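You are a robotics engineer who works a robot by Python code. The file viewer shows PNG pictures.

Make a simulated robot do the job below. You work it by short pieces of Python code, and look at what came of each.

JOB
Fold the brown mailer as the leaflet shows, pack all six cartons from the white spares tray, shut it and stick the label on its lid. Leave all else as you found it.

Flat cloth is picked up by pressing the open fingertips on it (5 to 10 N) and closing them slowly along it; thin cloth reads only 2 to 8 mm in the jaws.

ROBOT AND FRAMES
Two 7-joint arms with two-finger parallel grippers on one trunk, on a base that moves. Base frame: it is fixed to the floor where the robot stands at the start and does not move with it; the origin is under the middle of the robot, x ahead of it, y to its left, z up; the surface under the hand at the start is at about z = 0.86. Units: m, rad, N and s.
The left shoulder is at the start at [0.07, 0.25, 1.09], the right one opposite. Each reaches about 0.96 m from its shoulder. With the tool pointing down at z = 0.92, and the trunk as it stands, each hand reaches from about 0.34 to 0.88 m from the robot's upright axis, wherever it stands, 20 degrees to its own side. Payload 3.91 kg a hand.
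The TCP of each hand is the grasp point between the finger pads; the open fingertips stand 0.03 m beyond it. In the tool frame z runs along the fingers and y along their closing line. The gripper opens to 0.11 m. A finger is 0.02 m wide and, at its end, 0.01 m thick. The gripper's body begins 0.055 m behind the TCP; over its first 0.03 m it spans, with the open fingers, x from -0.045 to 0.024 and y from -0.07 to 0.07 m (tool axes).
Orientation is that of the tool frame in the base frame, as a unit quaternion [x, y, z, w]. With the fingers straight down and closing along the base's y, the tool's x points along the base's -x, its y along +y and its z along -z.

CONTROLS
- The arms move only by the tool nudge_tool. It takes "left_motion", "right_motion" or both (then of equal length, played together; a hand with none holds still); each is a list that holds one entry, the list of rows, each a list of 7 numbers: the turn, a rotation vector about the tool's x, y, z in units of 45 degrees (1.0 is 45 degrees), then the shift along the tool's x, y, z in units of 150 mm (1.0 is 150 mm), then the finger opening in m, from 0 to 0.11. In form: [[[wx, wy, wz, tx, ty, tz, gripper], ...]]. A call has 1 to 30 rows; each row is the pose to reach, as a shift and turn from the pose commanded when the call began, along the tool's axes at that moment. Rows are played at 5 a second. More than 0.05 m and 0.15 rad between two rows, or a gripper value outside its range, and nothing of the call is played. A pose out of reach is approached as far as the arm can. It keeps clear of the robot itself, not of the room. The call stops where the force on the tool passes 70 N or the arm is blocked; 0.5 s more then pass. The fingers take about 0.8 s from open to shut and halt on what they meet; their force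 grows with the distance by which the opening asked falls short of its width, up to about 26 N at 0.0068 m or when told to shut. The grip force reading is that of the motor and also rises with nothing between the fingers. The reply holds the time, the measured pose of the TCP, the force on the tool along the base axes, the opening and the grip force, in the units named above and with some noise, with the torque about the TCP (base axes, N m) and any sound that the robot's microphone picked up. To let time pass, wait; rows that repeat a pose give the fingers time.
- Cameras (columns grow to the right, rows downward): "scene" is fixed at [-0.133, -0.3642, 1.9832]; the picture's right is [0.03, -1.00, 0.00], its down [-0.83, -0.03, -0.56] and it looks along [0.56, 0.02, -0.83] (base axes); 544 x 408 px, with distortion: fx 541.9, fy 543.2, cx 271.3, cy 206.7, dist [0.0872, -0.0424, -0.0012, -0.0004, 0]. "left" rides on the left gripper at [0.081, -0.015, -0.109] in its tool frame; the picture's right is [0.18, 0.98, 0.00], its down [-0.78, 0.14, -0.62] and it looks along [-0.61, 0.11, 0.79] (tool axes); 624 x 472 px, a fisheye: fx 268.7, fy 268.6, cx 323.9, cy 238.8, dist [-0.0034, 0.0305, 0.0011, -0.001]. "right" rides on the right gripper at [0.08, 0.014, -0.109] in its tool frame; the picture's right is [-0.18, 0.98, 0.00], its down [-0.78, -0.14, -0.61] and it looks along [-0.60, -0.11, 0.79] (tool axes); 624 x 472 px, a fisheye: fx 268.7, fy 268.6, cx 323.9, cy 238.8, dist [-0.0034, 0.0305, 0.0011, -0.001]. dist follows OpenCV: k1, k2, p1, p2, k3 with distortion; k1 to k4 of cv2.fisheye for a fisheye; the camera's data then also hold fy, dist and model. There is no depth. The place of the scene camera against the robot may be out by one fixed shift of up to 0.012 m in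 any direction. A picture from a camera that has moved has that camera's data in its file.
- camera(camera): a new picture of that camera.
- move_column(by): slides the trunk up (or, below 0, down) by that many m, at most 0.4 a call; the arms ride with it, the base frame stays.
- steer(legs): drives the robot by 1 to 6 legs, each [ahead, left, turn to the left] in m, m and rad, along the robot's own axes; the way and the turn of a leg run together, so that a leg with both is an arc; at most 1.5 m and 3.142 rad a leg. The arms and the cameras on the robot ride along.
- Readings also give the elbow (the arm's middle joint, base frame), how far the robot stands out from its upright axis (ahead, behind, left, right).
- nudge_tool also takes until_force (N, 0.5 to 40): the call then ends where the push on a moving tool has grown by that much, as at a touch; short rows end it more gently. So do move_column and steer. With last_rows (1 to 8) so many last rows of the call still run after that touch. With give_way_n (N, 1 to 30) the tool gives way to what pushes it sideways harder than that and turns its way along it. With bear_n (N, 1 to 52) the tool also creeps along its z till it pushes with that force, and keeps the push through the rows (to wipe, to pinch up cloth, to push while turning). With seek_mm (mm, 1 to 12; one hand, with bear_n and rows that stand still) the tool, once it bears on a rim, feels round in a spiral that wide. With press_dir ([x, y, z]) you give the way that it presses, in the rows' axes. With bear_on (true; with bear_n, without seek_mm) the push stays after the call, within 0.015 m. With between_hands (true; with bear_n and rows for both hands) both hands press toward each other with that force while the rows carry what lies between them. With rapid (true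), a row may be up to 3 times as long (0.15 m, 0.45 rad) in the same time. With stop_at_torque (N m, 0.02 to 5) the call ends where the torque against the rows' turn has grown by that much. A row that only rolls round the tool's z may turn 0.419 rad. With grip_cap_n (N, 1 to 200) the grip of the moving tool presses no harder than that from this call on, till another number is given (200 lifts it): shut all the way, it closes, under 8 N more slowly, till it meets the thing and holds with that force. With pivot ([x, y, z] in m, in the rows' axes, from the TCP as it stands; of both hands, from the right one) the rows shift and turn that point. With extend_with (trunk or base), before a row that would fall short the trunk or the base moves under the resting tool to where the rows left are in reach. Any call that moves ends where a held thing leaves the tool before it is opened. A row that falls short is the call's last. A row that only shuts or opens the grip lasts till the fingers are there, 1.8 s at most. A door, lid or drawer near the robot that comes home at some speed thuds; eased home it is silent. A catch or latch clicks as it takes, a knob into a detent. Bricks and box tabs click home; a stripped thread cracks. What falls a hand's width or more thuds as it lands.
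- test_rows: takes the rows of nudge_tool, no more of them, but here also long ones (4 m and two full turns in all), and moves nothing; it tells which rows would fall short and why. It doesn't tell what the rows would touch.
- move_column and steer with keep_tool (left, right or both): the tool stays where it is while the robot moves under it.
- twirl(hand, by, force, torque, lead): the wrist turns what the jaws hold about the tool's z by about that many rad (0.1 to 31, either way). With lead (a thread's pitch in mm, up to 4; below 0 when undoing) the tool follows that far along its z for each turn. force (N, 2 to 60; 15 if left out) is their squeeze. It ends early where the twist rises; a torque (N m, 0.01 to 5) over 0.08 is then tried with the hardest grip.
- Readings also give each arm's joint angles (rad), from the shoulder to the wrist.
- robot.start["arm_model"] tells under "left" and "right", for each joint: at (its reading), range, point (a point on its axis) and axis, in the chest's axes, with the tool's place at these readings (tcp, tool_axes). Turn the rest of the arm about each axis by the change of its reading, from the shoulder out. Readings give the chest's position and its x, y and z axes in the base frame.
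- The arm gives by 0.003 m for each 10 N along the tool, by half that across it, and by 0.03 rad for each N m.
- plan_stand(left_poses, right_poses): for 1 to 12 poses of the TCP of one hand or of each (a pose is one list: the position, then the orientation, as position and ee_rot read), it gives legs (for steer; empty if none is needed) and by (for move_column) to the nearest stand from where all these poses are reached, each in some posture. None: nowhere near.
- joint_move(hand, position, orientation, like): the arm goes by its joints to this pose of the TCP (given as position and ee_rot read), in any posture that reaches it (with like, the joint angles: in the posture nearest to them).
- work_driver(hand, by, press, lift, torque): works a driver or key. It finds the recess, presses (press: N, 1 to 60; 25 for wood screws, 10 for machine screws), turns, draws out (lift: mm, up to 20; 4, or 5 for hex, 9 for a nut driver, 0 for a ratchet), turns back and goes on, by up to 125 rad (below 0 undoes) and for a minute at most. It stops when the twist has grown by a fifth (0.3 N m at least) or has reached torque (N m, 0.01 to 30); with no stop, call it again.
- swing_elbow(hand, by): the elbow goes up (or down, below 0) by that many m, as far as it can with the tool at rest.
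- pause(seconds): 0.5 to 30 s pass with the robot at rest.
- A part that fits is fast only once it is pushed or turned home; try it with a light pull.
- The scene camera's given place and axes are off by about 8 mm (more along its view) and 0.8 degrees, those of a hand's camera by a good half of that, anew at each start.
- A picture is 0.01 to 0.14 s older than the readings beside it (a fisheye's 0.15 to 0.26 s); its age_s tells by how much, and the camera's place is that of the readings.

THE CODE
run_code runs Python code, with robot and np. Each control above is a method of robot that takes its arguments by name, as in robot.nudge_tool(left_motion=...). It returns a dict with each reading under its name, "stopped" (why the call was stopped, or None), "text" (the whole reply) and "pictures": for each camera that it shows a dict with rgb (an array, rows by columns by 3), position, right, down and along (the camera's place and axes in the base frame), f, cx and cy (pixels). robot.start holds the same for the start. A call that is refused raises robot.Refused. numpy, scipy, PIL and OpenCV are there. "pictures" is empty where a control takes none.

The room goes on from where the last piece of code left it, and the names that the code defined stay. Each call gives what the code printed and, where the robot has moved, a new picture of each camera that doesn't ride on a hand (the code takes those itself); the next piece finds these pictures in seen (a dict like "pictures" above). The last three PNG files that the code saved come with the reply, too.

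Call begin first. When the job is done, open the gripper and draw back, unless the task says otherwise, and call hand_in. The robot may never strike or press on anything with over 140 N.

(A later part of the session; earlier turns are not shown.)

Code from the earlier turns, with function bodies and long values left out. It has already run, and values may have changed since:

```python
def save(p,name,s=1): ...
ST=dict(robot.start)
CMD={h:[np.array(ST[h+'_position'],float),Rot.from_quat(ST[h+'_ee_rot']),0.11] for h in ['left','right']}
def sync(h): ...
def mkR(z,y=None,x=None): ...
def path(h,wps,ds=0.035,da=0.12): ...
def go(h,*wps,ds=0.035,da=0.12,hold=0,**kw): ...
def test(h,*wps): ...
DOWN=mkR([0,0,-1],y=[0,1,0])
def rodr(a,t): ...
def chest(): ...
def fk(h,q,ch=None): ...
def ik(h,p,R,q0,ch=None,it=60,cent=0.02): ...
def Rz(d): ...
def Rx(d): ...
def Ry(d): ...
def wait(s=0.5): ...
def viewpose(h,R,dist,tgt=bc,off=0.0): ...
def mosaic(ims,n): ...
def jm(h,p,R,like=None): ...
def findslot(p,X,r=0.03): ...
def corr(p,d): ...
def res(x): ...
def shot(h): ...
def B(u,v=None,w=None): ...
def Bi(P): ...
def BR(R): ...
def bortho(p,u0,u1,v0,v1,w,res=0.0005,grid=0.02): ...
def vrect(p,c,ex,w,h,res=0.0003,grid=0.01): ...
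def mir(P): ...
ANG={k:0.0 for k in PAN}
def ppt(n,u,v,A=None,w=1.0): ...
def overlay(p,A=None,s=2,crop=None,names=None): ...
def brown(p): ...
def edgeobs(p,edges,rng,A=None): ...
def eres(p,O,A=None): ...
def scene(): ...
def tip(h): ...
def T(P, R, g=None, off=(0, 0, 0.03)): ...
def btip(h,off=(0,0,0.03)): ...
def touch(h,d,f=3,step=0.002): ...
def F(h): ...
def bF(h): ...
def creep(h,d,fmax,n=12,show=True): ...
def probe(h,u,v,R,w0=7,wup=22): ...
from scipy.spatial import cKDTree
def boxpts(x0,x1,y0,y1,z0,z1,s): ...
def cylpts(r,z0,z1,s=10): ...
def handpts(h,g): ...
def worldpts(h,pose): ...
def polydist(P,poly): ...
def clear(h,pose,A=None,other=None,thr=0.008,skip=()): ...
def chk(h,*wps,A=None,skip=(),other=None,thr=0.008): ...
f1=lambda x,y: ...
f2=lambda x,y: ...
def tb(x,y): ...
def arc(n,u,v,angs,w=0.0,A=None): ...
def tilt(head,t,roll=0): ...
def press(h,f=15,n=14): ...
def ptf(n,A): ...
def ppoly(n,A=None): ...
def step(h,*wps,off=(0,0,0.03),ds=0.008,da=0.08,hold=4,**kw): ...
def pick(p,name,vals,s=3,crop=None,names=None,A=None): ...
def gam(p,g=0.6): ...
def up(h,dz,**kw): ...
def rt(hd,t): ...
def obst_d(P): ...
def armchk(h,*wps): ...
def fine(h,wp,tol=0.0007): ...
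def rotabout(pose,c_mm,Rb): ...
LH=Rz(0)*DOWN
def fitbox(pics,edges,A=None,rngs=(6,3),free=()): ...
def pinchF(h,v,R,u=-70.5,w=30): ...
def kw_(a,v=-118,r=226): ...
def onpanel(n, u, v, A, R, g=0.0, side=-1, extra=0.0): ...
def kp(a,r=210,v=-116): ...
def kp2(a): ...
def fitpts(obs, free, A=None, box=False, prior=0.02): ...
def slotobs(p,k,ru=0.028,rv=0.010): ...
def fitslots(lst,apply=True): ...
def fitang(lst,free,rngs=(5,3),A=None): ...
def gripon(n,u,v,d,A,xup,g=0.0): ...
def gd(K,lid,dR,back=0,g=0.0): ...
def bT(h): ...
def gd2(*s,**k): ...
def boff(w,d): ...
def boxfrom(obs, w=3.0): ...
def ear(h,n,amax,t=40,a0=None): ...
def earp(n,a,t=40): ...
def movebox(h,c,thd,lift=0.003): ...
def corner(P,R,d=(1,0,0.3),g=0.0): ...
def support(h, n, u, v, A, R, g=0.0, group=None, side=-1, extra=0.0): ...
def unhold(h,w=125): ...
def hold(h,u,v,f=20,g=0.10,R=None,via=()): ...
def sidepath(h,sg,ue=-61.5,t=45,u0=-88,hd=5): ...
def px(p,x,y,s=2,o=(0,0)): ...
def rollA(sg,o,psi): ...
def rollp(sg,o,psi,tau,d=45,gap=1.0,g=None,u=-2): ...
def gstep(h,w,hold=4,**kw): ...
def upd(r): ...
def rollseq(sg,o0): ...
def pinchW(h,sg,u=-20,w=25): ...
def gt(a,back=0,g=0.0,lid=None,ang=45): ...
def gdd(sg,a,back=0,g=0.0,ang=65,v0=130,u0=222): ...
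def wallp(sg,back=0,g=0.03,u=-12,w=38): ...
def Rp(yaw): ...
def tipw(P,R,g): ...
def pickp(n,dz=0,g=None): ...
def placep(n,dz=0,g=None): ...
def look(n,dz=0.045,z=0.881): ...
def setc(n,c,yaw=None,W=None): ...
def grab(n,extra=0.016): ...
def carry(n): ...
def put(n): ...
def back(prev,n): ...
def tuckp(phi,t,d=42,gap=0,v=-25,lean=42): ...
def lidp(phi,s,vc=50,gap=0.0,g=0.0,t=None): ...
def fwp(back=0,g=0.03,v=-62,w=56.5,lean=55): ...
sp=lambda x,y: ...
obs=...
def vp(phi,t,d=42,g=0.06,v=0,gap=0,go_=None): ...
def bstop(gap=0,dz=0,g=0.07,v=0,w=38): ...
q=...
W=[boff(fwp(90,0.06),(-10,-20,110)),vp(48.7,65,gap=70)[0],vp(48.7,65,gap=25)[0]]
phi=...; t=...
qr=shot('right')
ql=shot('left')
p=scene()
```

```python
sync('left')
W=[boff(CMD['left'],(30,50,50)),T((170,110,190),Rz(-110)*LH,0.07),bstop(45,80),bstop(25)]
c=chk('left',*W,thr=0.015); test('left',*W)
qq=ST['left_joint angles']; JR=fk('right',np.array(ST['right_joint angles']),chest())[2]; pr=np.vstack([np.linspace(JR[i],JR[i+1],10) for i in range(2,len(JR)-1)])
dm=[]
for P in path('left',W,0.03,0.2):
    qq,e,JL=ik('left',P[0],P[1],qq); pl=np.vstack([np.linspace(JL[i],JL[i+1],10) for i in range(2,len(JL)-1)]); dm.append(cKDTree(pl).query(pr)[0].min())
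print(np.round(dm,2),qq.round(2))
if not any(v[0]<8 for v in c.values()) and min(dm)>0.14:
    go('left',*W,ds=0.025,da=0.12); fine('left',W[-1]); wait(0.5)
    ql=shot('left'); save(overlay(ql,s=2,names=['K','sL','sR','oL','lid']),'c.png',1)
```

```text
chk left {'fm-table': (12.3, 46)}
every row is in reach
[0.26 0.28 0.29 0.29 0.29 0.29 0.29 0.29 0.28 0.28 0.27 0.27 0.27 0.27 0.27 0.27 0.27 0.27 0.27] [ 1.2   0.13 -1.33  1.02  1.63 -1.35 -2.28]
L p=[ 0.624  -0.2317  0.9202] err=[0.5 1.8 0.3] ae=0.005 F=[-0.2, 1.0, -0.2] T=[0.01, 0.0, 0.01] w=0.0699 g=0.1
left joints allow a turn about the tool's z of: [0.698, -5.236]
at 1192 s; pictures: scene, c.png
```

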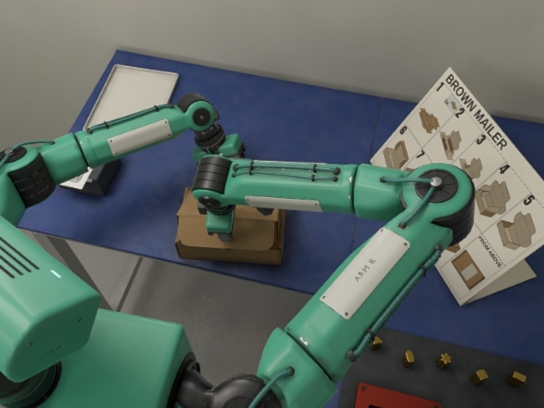

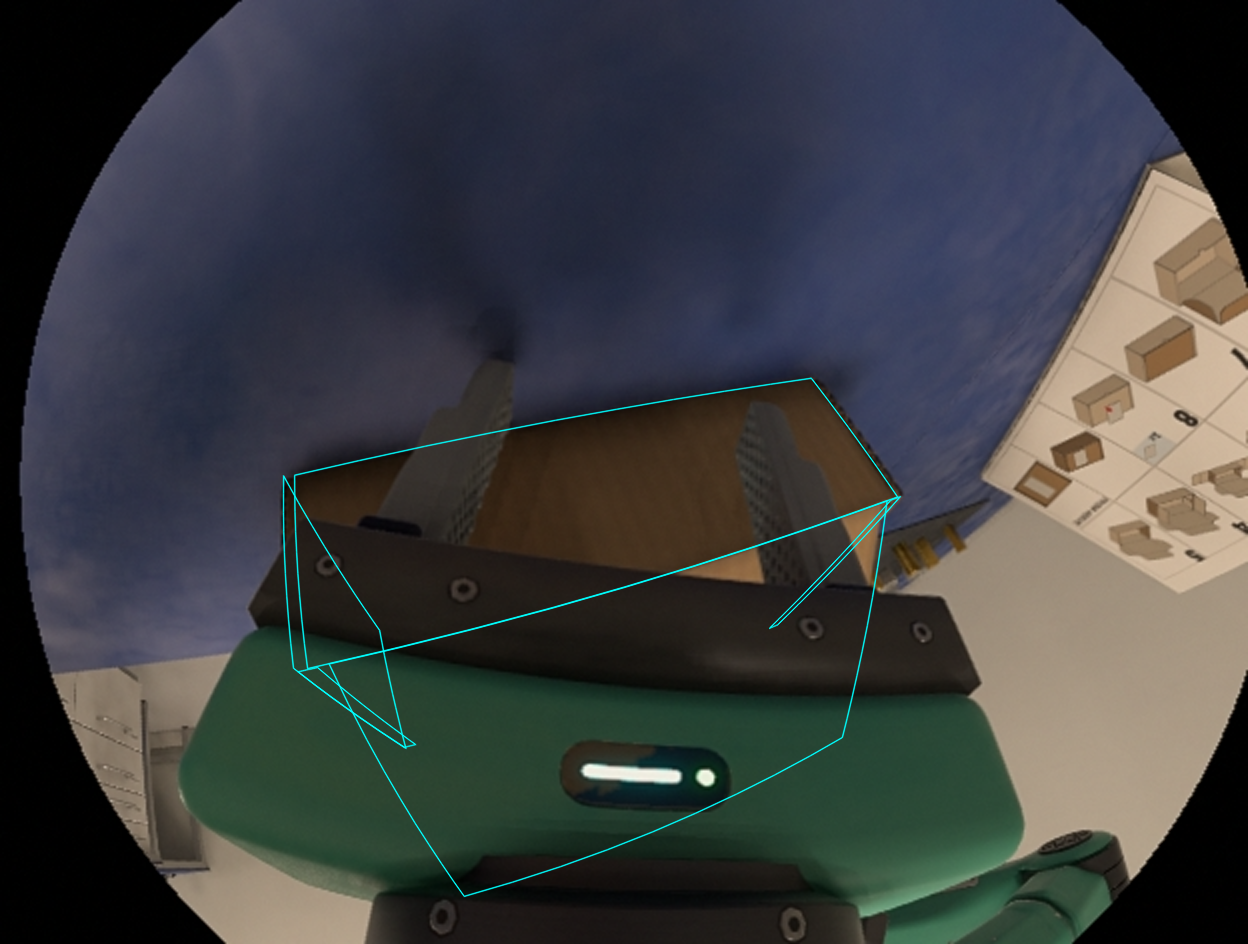

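```python
fine('left',bstop(8,7))
for gp in (4,1,-1,-3):
    step('left',bstop(gp,7),off=(-0.01,0,0.03),ds=0.004,hold=4)
    if bF('left')[0]>0.9: break
ql=shot('left'); save(overlay(ql,s=2,names=['K','sL','sR','oL','lid']),'c.png',1)
qr=shot('right'); save(overlay(qr,s=1.5,names=['F','sR','oR','lid','tuck']),'b.png',1)
```

```text
l [79.  -2.3 43.8] [-0.1  0.   0.3] | other [-50.2   0.2 132.2] [-1.3 -0.4  0.9] 
l [75.9 -1.3 44.4] [ 0.3 -0.1  0.1] | other [-50.2   0.2 132.2] [-0.5  0.2  0.8] 
l [75.8 -1.  45. ] [ 1.6 -0.1  0.1] | other [-50.1   0.2 132.2] [-1.8  0.   1.1]
at 1198 s; pictures: scene, c.png, b.png
```

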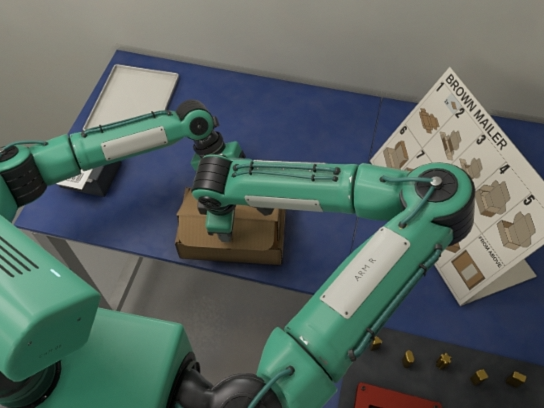

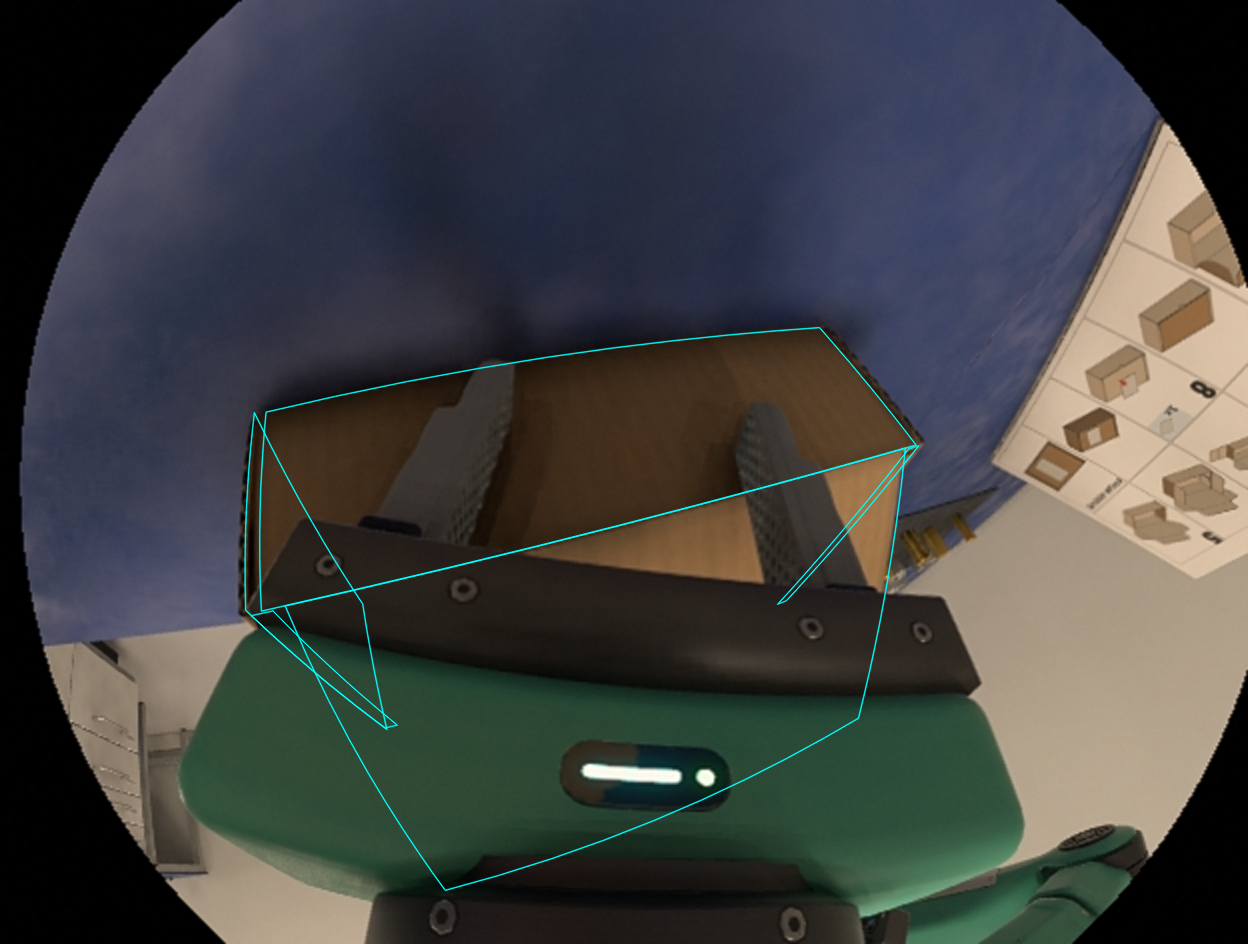

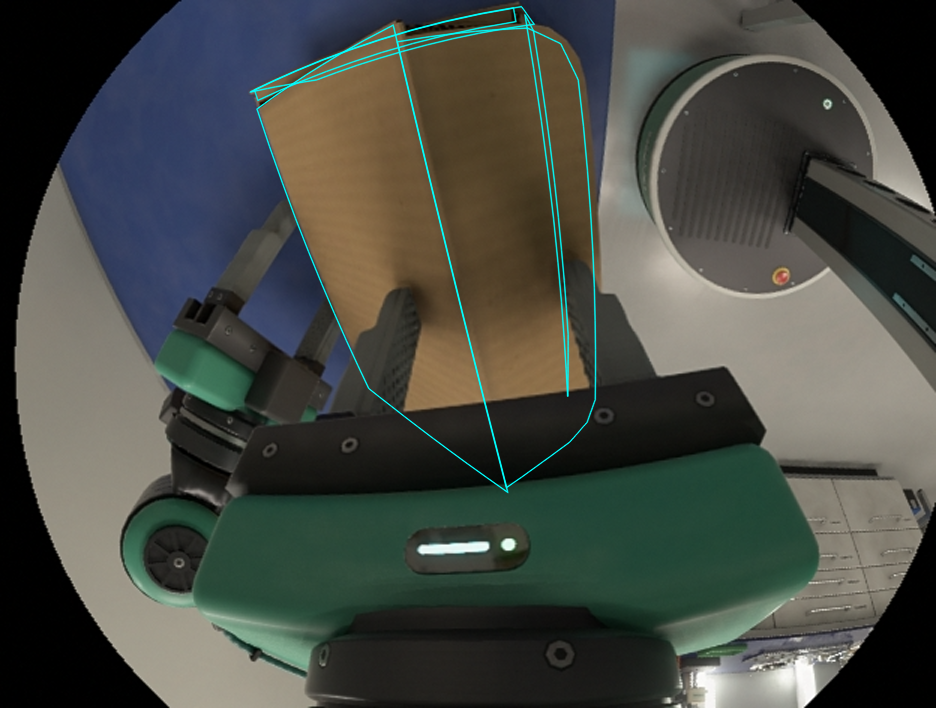

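```python
sync('right')
for phi,t in ((57,86),(58,93),(58.5,99),(59,104)):
    r=step('right',vp(phi,t)[0],ds=0.003,hold=3)
    if r.get('bad') or np.linalg.norm(F('right'))>12: break
ANG['lid']=phi; ANG['tuck']=t
qr=shot('right'); save(overlay(qr,s=2,names=['F','sR','lid','tuck']),'b.png',1); save(qr,'c.png',2)
p=scene(); save(np.hstack([overlay(p,s=5,crop=(160,170,310,280),names=['F','lid','tuck']),overlay(p,s=5,crop=(160,170,310,280),names=[])]),'a.png',1)
```

```text
r [-46.5  -1.8 126.1] [-2.6 -0.3  2. ] | other [85.3 -2.2 42.8] [ 2.3 -0.1  0.4] 
r [-42.3  -1.9 122.8] [-2.5  0.2  2.2] | other [85.3 -1.9 42.9] [ 2.2  0.3 -0.1] 
r [-41.3  -1.  118. ] [-3.   0.9  1.9] | other [85.3 -2.  42.9] [2.5 0.3 0.1] 
r [-37.3  -0.3 115.8] [-3.4  1.2  2.2] | other [85.3 -2.  42.9] [ 2.6  0.  -0.1]
at 1203 s; pictures: scene, b.png, c.png, a.png
```

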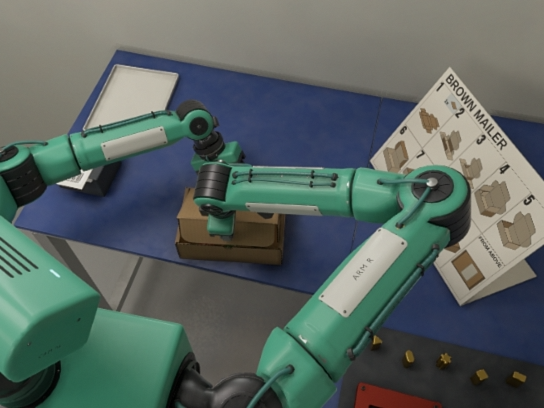

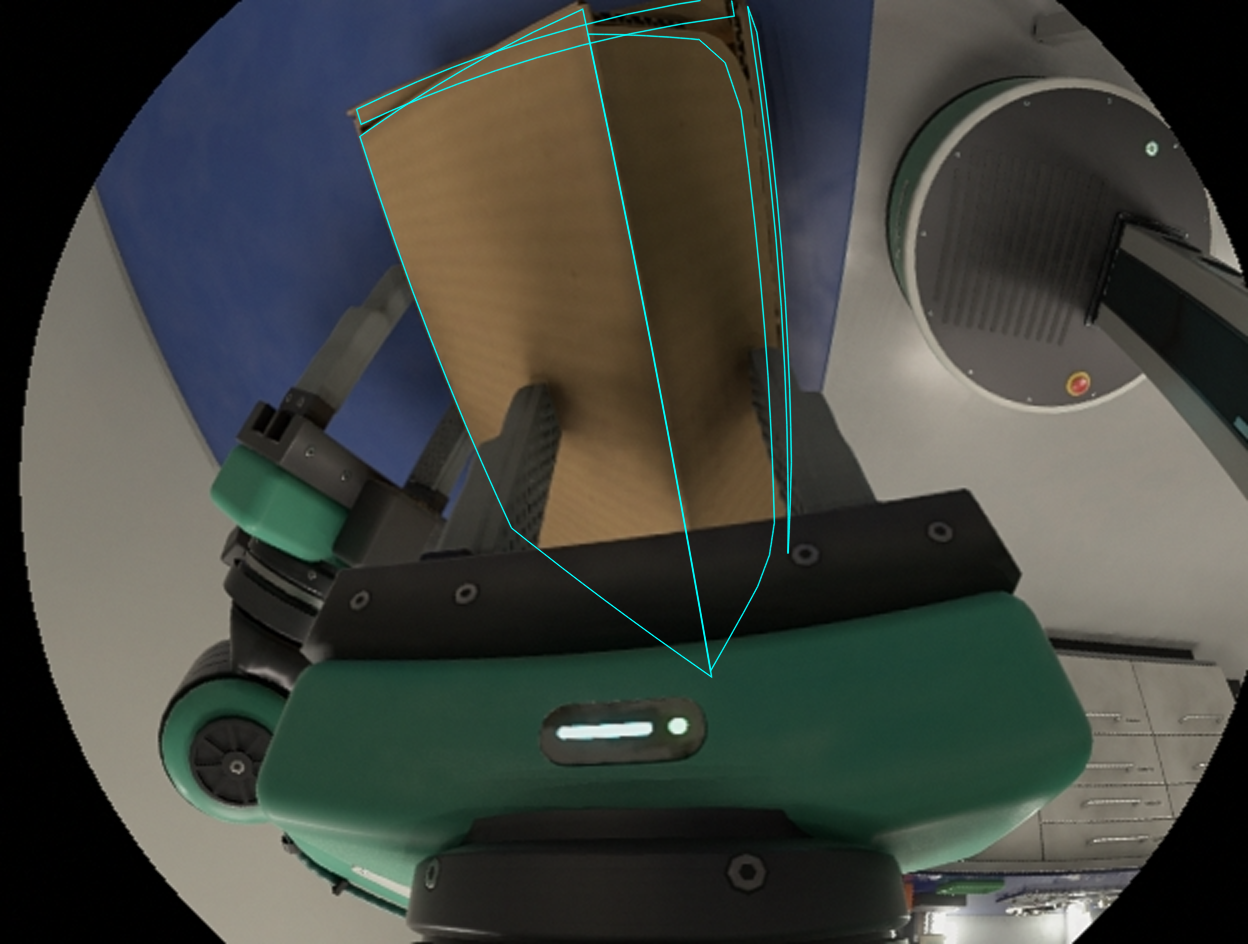

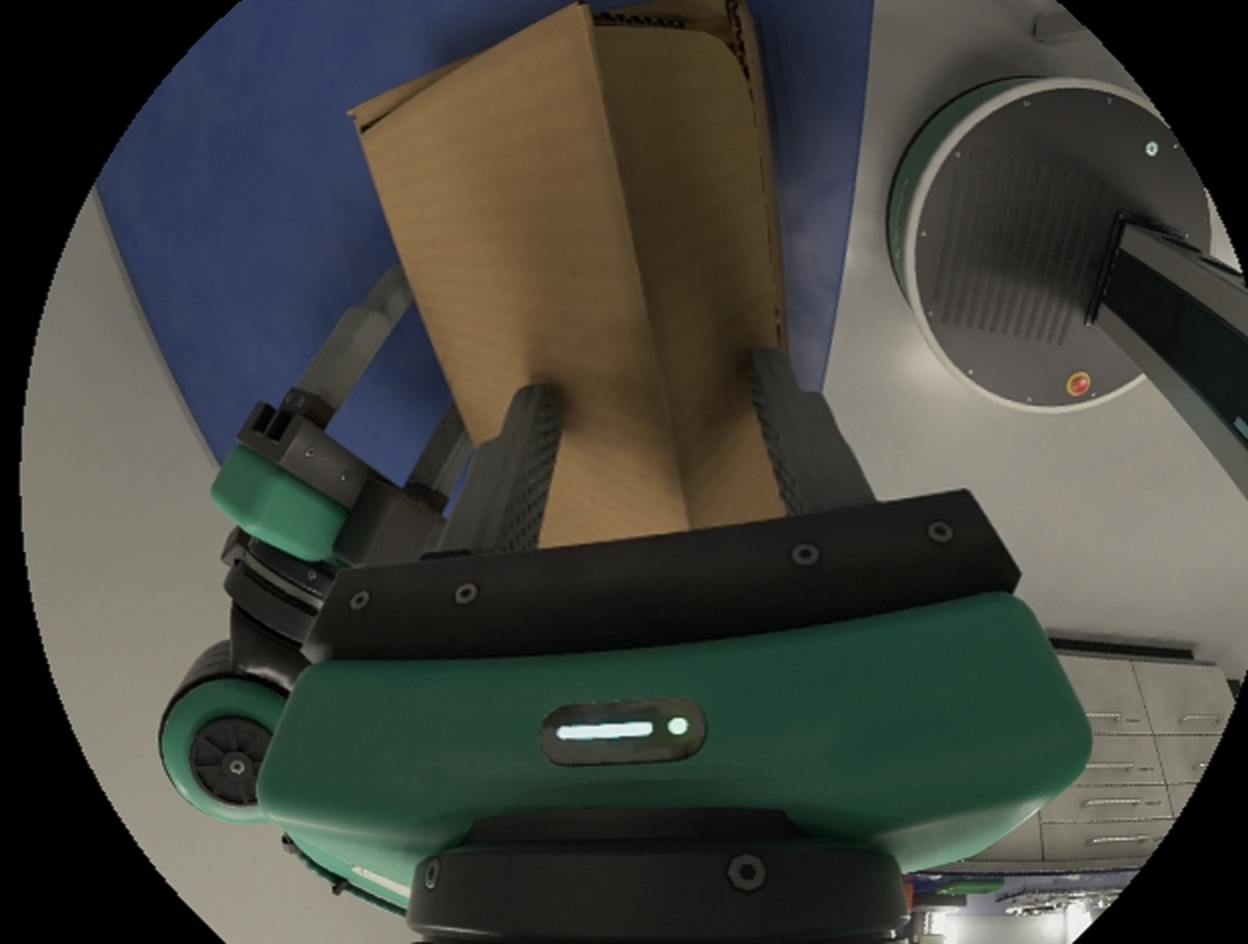

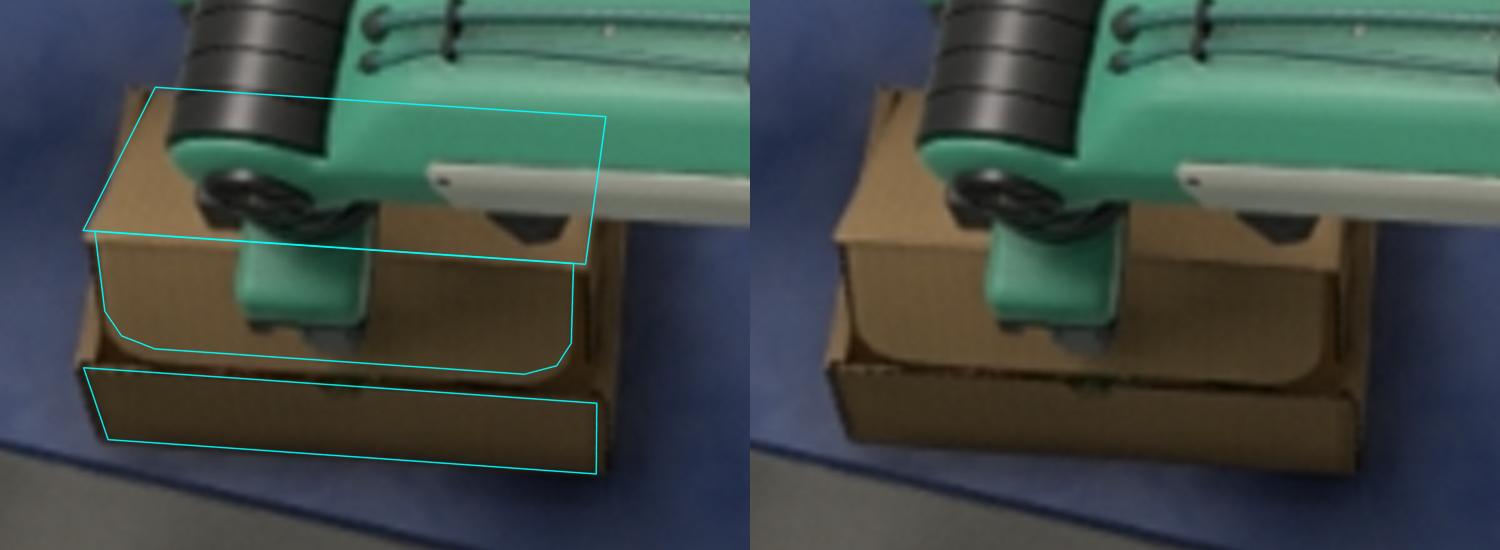

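```python
for phi,t in ((59.5,108),(60,111)):
    r=step('right',vp(phi,t)[0],ds=0.003,hold=3)
    if r.get('bad') or np.linalg.norm(F('right'))>12: break
ANG['lid']=phi; ANG['tuck']=t
qr=shot('right'); save(np.hstack([overlay(qr,s=4,crop=(300,0,450,220),names=['F','sR','lid','tuck']),overlay(gam(qr,0.6),s=4,crop=(300,0,450,220),names=[])]),'b.png',1)
p=scene(); save(np.hstack([overlay(p,s=5,crop=(160,170,310,280),names=['F','lid','tuck']),overlay(gam(p,0.6),s=5,crop=(160,170,310,280),names=[])]),'a.png',1)
print((Bi(np.array(qr['position']))*1000).round(1))
```

```text
r [-35.2  -0.4 113.5] [-3.7  0.5  2.3] | other [85.4 -2.  42.9] [ 2.9 -0.1 -0.2] 
r [-33.5  -1.  112.7] [-3.4  0.2  2.5] | other [85.4 -2.  42.9] [3.  0.1 0.5] 
[-80.7 -83.3 248.6]
at 1206 s; pictures: scene, b.png, a.png
```

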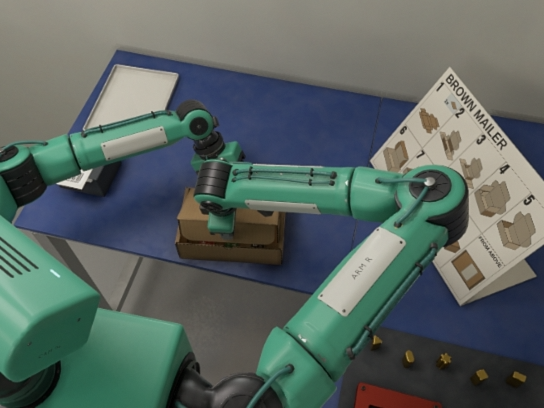

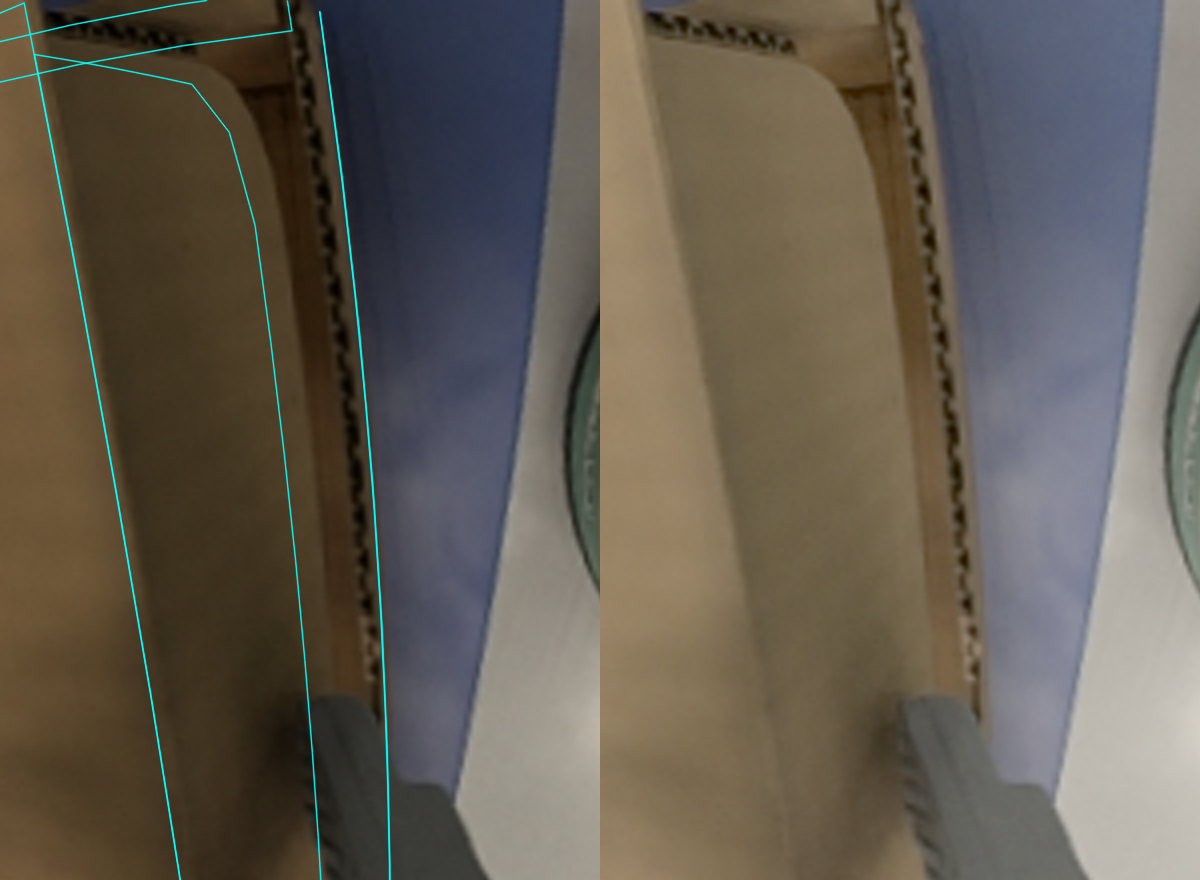

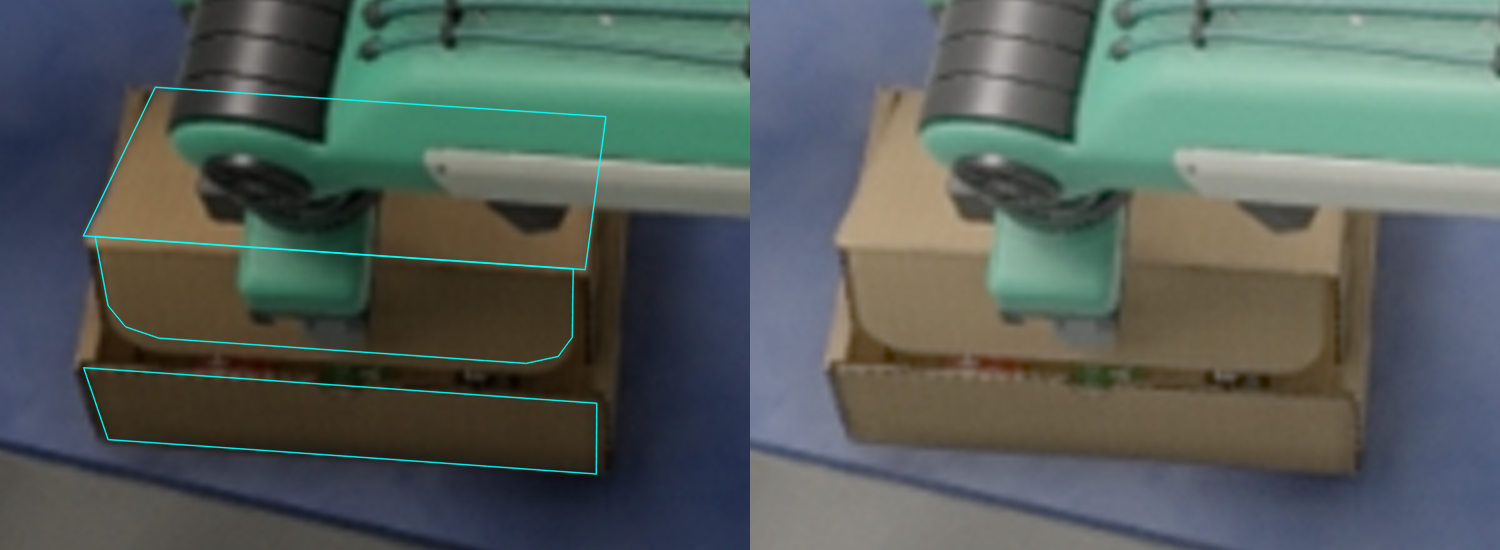

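```python
for phi,t in ((63,110),(66,110),(69,109),(71.5,108)):
    r=step('right',vp(phi,t)[0],ds=0.003,hold=2)
    if r.get('bad') or np.linalg.norm(F('right'))>10: break
ANG['lid']=phi; ANG['tuck']=t
qr=shot('right'); save(np.hstack([overlay(qr,s=4,crop=(300,0,450,220),names=['F','sR','lid','tuck']),overlay(gam(qr,0.6),s=4,crop=(300,0,450,220),names=[])]),'b.png',1)
p=scene(); save(np.hstack([overlay(p,s=5,crop=(160,170,310,280),names=['F','lid','tuck']),overlay(gam(p,0.6),s=5,crop=(160,170,310,280),names=[])]),'a.png',1)
print(btip('right',(0,0.03,0.03)),btip('right',(0,0.04,0.03)),btip('right',(0,-0.03,0.03)))
```

```text
r [-34.2  -1.5 106. ] [-1.9  1.4  1.7] | other [85.4 -1.9 42.9] [ 2.6 -0.5  0.1] 
r [-35.3  -2.6 101.4] [-2.  -0.7  2.4] | other [85.4 -2.2 42.8] [ 2.9 -0.3  0.1] 
r [-38.1  -1.7  95.1] [-1.2 -0.7  1.4] | other [85.3 -2.2 42.8] [2.2 0.3 0.1] 
r [-39.2  -1.8  90.3] [-1.6  1.1  1.6] | other [85.2 -2.  42.8] [1.9 0.1 0.2] 
[-66.2  -1.9  77. ] [-75.1  -1.9  72.6] [-12.3  -1.7 103.3]
at 1211 s; pictures: scene, b.png, a.png
```

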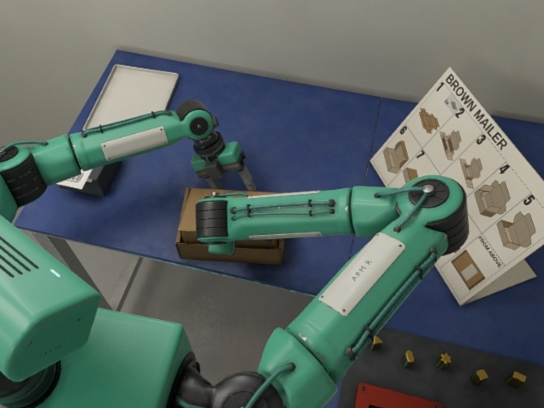

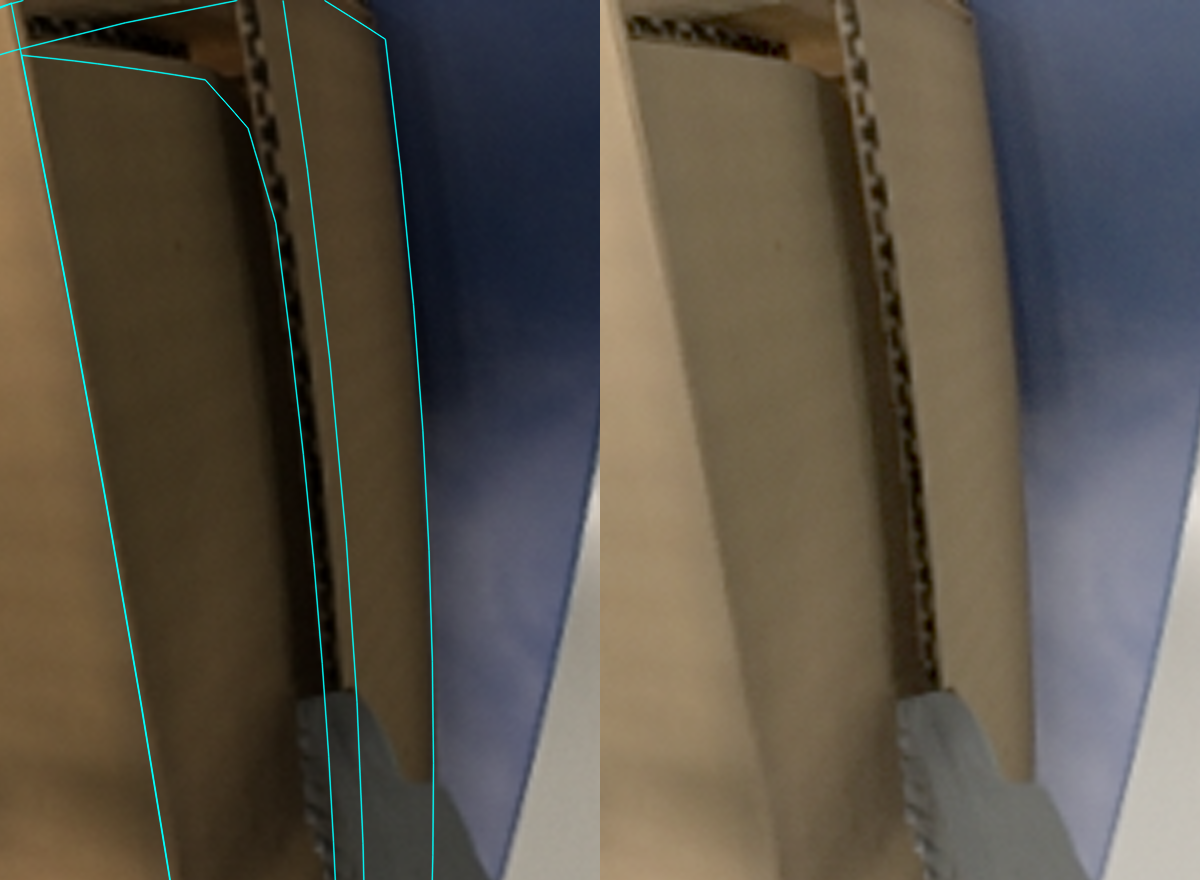

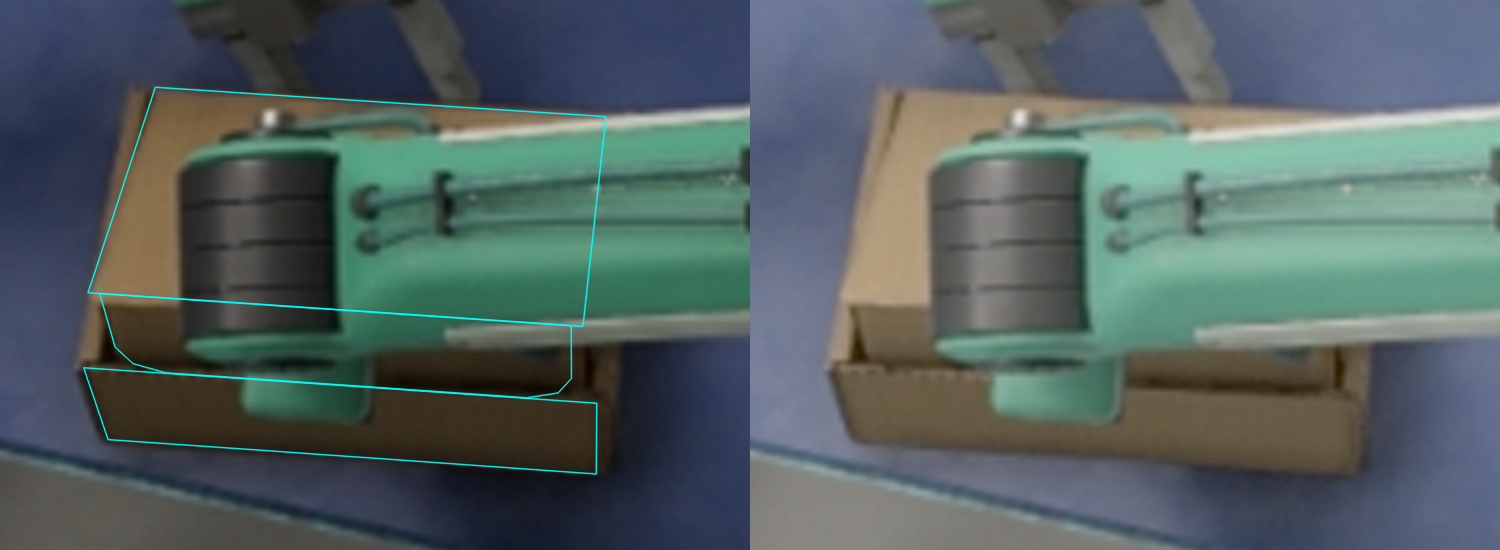

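```python
def lf(u,w,lean,g,v=-2):
    z=np.array([np.sin(np.radians(lean)),0,-np.cos(np.radians(lean))])
    return T((u,v,w),mkR(z,x=[0,-1,0]),g,off=(0,-g/2,0.03))
sync('right')
for a in ((-18,104,21,0.066),(-23,104,13,0.085),(-25,97,12,0.085),(-26.5,89,12,0.085),(-27.5,82,12,0.085)):
    r=step('right',lf(*a),off=(0,-a[3]/2,0.03),ds=0.003,da=0.04,hold=2)
    if r.get('bad') or np.linalg.norm(F('right'))>14: break
ANG['lid']=85; ANG['tuck']=90
qr=shot('right'); save(qr,'b.png',1.5)
p=scene(); save(overlay(gam(p,0.7),s=5,crop=(160,170,310,280),names=[]),'a.png',1)
```

```text
r [-18.4  -2.4 104.9] [0.8 0.2 0.7] | other [85.1 -2.  41.2] [-0.3 -0.1 -0.2] 
r [-21.9  -1.7 104.4] [1.  0.6 1.9] | other [85.3 -1.8 40.8] [0.  0.1 0.2] 
r [-25.4  -3.   96.2] [0.1 0.4 1.9] | other [85.2 -1.8 40.9] [-0.   0.   0.2] 
r [-26.3  -2.4  90.4] [0.  1.2 2.1] | other [85.1 -1.7 41. ] [ 0.1  0.3 -0.2] 
r [-28.4  -0.7  81.3] [ 1.8 -0.2  2.2] | other [85.2 -2.  40.9] [ 0. -0.  0.]
at 1217 s; pictures: scene, b.png, a.png
```

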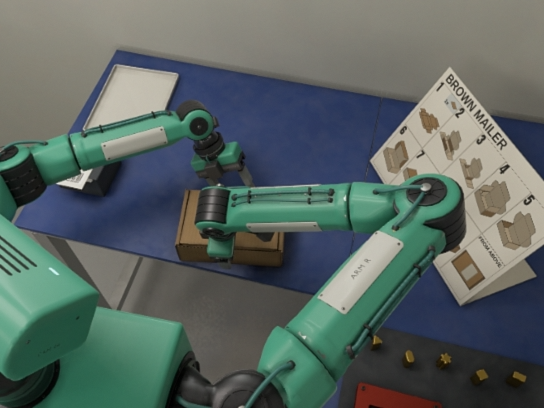

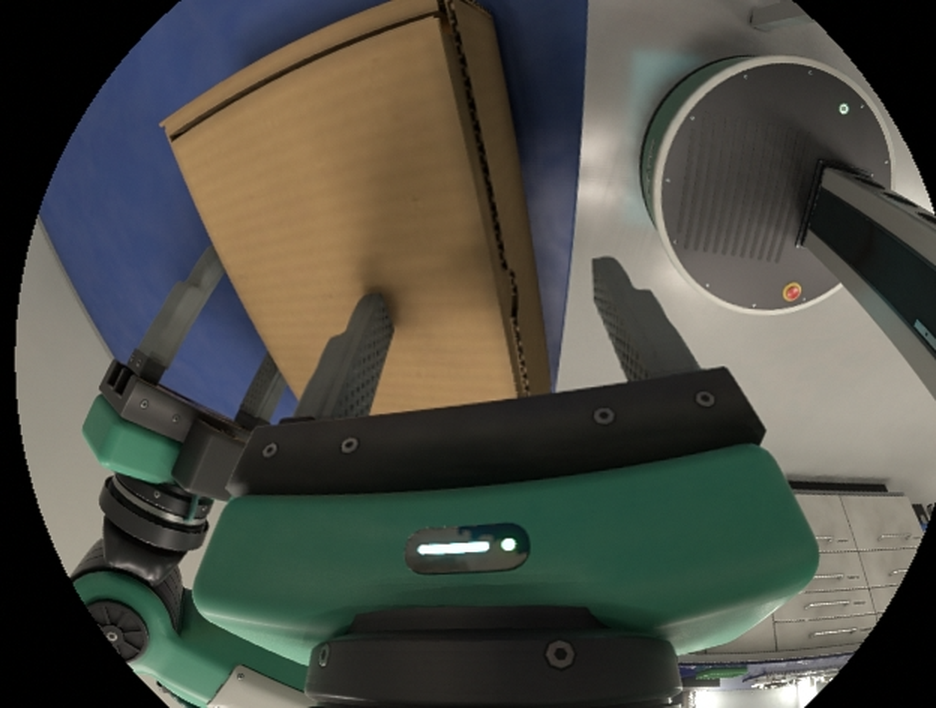

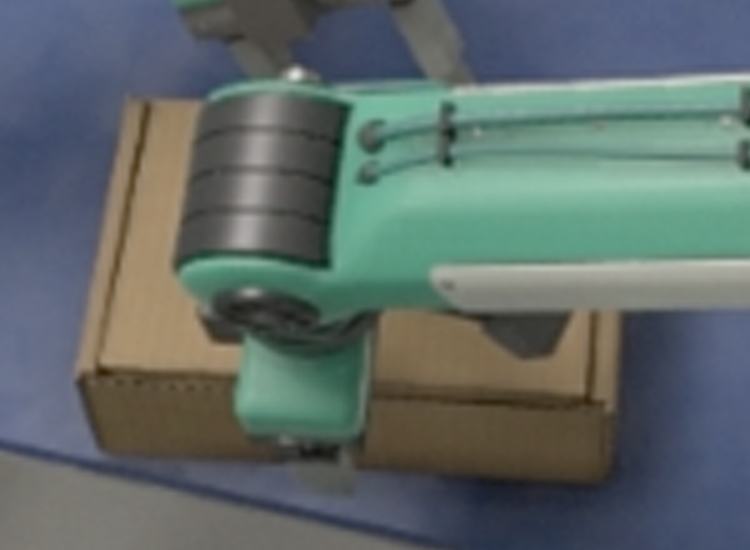

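```python
sync('right')
for w in (79,77,75,73.5,72,70.5,69,67.5,66):
    r=step('right',lf(-28,w,12,0.085),off=(0,-0.0425,0.03),ds=0.003,hold=3)
    if r.get('bad') or F('right')[2]>9: break
qr=shot('right'); save(qr,'b.png',1.5)
wait(2.0); print(bF('right'))
for w in (w+2,w+4,w+7,w+12,w+30):
    r=step('right',lf(-28,w,12,0.085),off=(0,-0.0425,0.03),ds=0.004,hold=3)
qr=shot('right'); save(qr,'c.png',1.5)
```

```text
r [-27.2  -2.5  81.3] [0.1 1.1 2.7] | other [85.  -1.6 41. ] [ 0.2 -0.2  0. ] 
r [-26.4  -3.4  77.4] [-0.5  0.4  2. ] | other [85.1 -2.  40.9] [-0.6 -0.2  0.1] 
r [-27.3  -4.1  74.9] [-0.1 -0.7  1.4] | other [85.1 -2.  41. ] [-0.  -0.1  0.1] 
r [-27.6  -2.4  74.4] [ 0.3 -0.8  1. ] | other [85.2 -2.  40.9] [-0.3 -0.2 -0.1] 
r [-26.5  -2.7  73.5] [-0.4  0.   2.1] | other [85.2 -1.9 40.9] [-0.  -0.  -0.1] 
r [-26.5  -2.7  73.3] [-0.  -1.   4.1] | other [85.  -2.  40.9] [-0.1  0.1  0.1] 
r [-26.3  -2.6  73.3] [-2.3 -1.4  7. ] | other [84.8 -2.  41.1] [-0.1 -0.2 -0. ] 
r [-27.9  -3.5  73.6] [-2.  -1.5  8.9] | other [84.8 -2.  41.1] [-0.  0. -0.] 
r [-27.9  -3.5  73.3] [-2.4 -0.1 11. ] | other [84.7 -1.7 41.2] [ 0.1  0.1 -0.2] 
[-2.1  0.1 11. ]
r [-27.9  -3.5  73.4] [-1.4  0.8  7.6] | other [84.9 -1.7 41.3] [-0.  -0.2  0.2] 
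r [-27.3  -3.   72.3] [-0.6  1.4  2.9] | other [85.2 -1.7 41.1] [-0.1 -0.2  0.1] 
r [-27.7  -1.7  74.9] [-0.3  0.  -0.2] | other [85.2 -1.9 41. ] [-0.1  0.  -0.1] 
r [-28.5  -2.6  78.6] [-0.  -0.1  0.1] | other [85.2 -1.9 40.8] [ 0.4  0.2 -0.2] 
r [-27.8  -1.1  94.9] [ 0.4  0.1 -0.2] | other [85.2 -1.9 40.9] [ 0.2 -0.3 -0.4]
at 1234 s; pictures: scene, b.png, c.png
```

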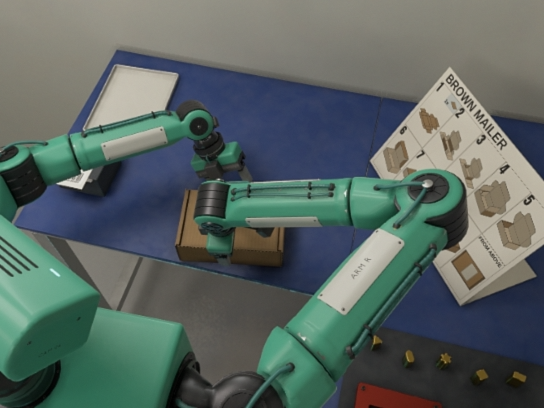

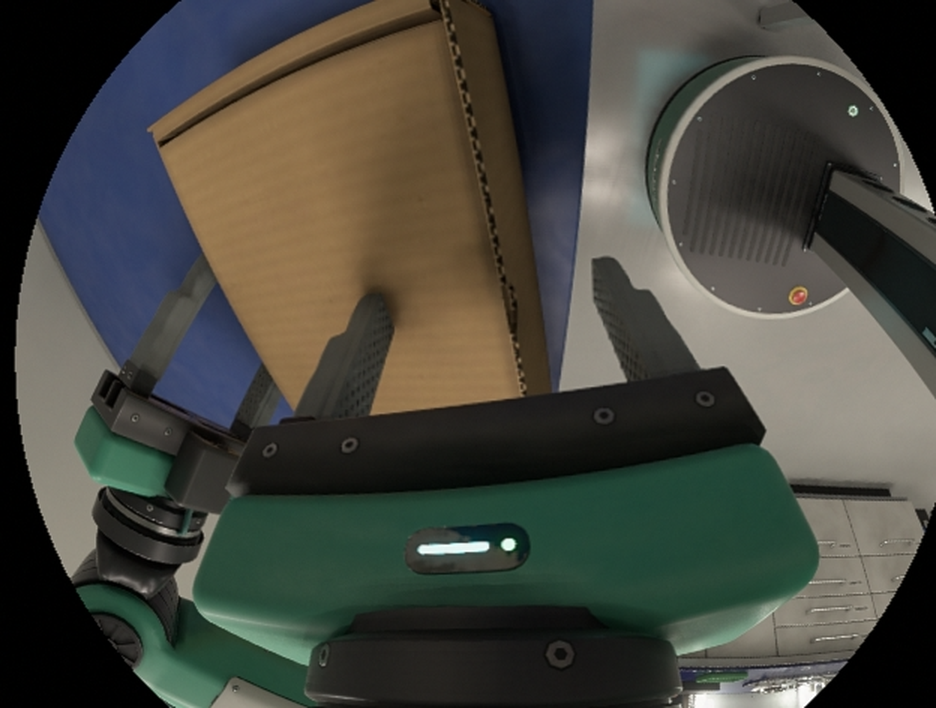

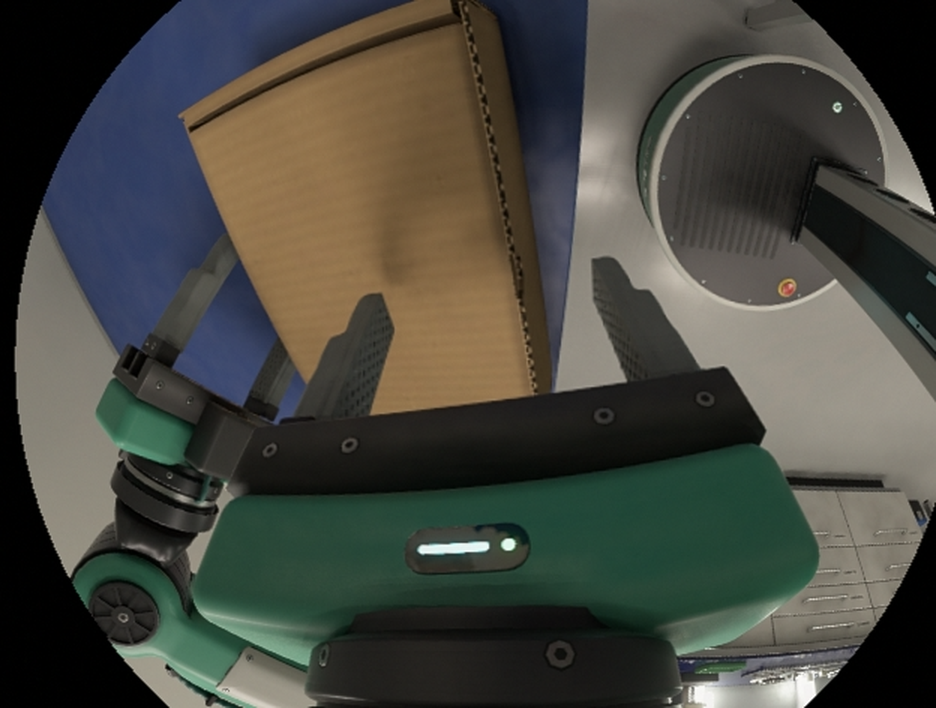

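```python
ANG['lid']=90; ANG['tuck']=90
sync('left'); sync('right')
go('right',lf(-28,150,5,0.085),quiet=True)
W=[bstop(30,10),bstop(45,110),T((150,200,210),Rz(-90)*LH,0.03),(np.array([0.58,0.08,1.12]),Rz(-12)*DOWN,0.03)]
chk('left',*W,thr=0.015); go('left',*W)
w=T((-5,-10,170),Ry(-5)*LH,0.10); test('right',w); go('right',w); wait(0.5)
qr=shot('right'); save(overlay(qr,s=2,names=['F','sR','sL','lid']),'b.png',1)
save(bortho(qr,-0.11,0.11,-0.14,0.14,0.074,0.0003),'c.png',1)
```

```text
chk left {'fp-K': (10.5, 0), 'fp-lid': (12.9, 0), 'fm-K': (10.2, 0)}
L p=[0.5815 0.0798 1.1194] err=[ 1.5 -0.2 -0.6] ae=0.012 F=[-0.5, -1.0, -0.2] T=[-0.01, 0.02, 0.01] w=0.0298 g=0.0
left joints allow a turn about the tool's z of: [3.84, -1.92]
every row is in reach
R p=[ 0.4954 -0.2512  1.058 ] err=[ 0.4 -2.9  0.1] ae=0.004 F=[-0.7, -0.9, 0.3] T=[0.0, -0.02, 0.0] w=0.0998 g=0.0
right joints allow a turn about the tool's z of: [1.745, -4.189]
at 1248 s; pictures: scene, b.png, c.png
```

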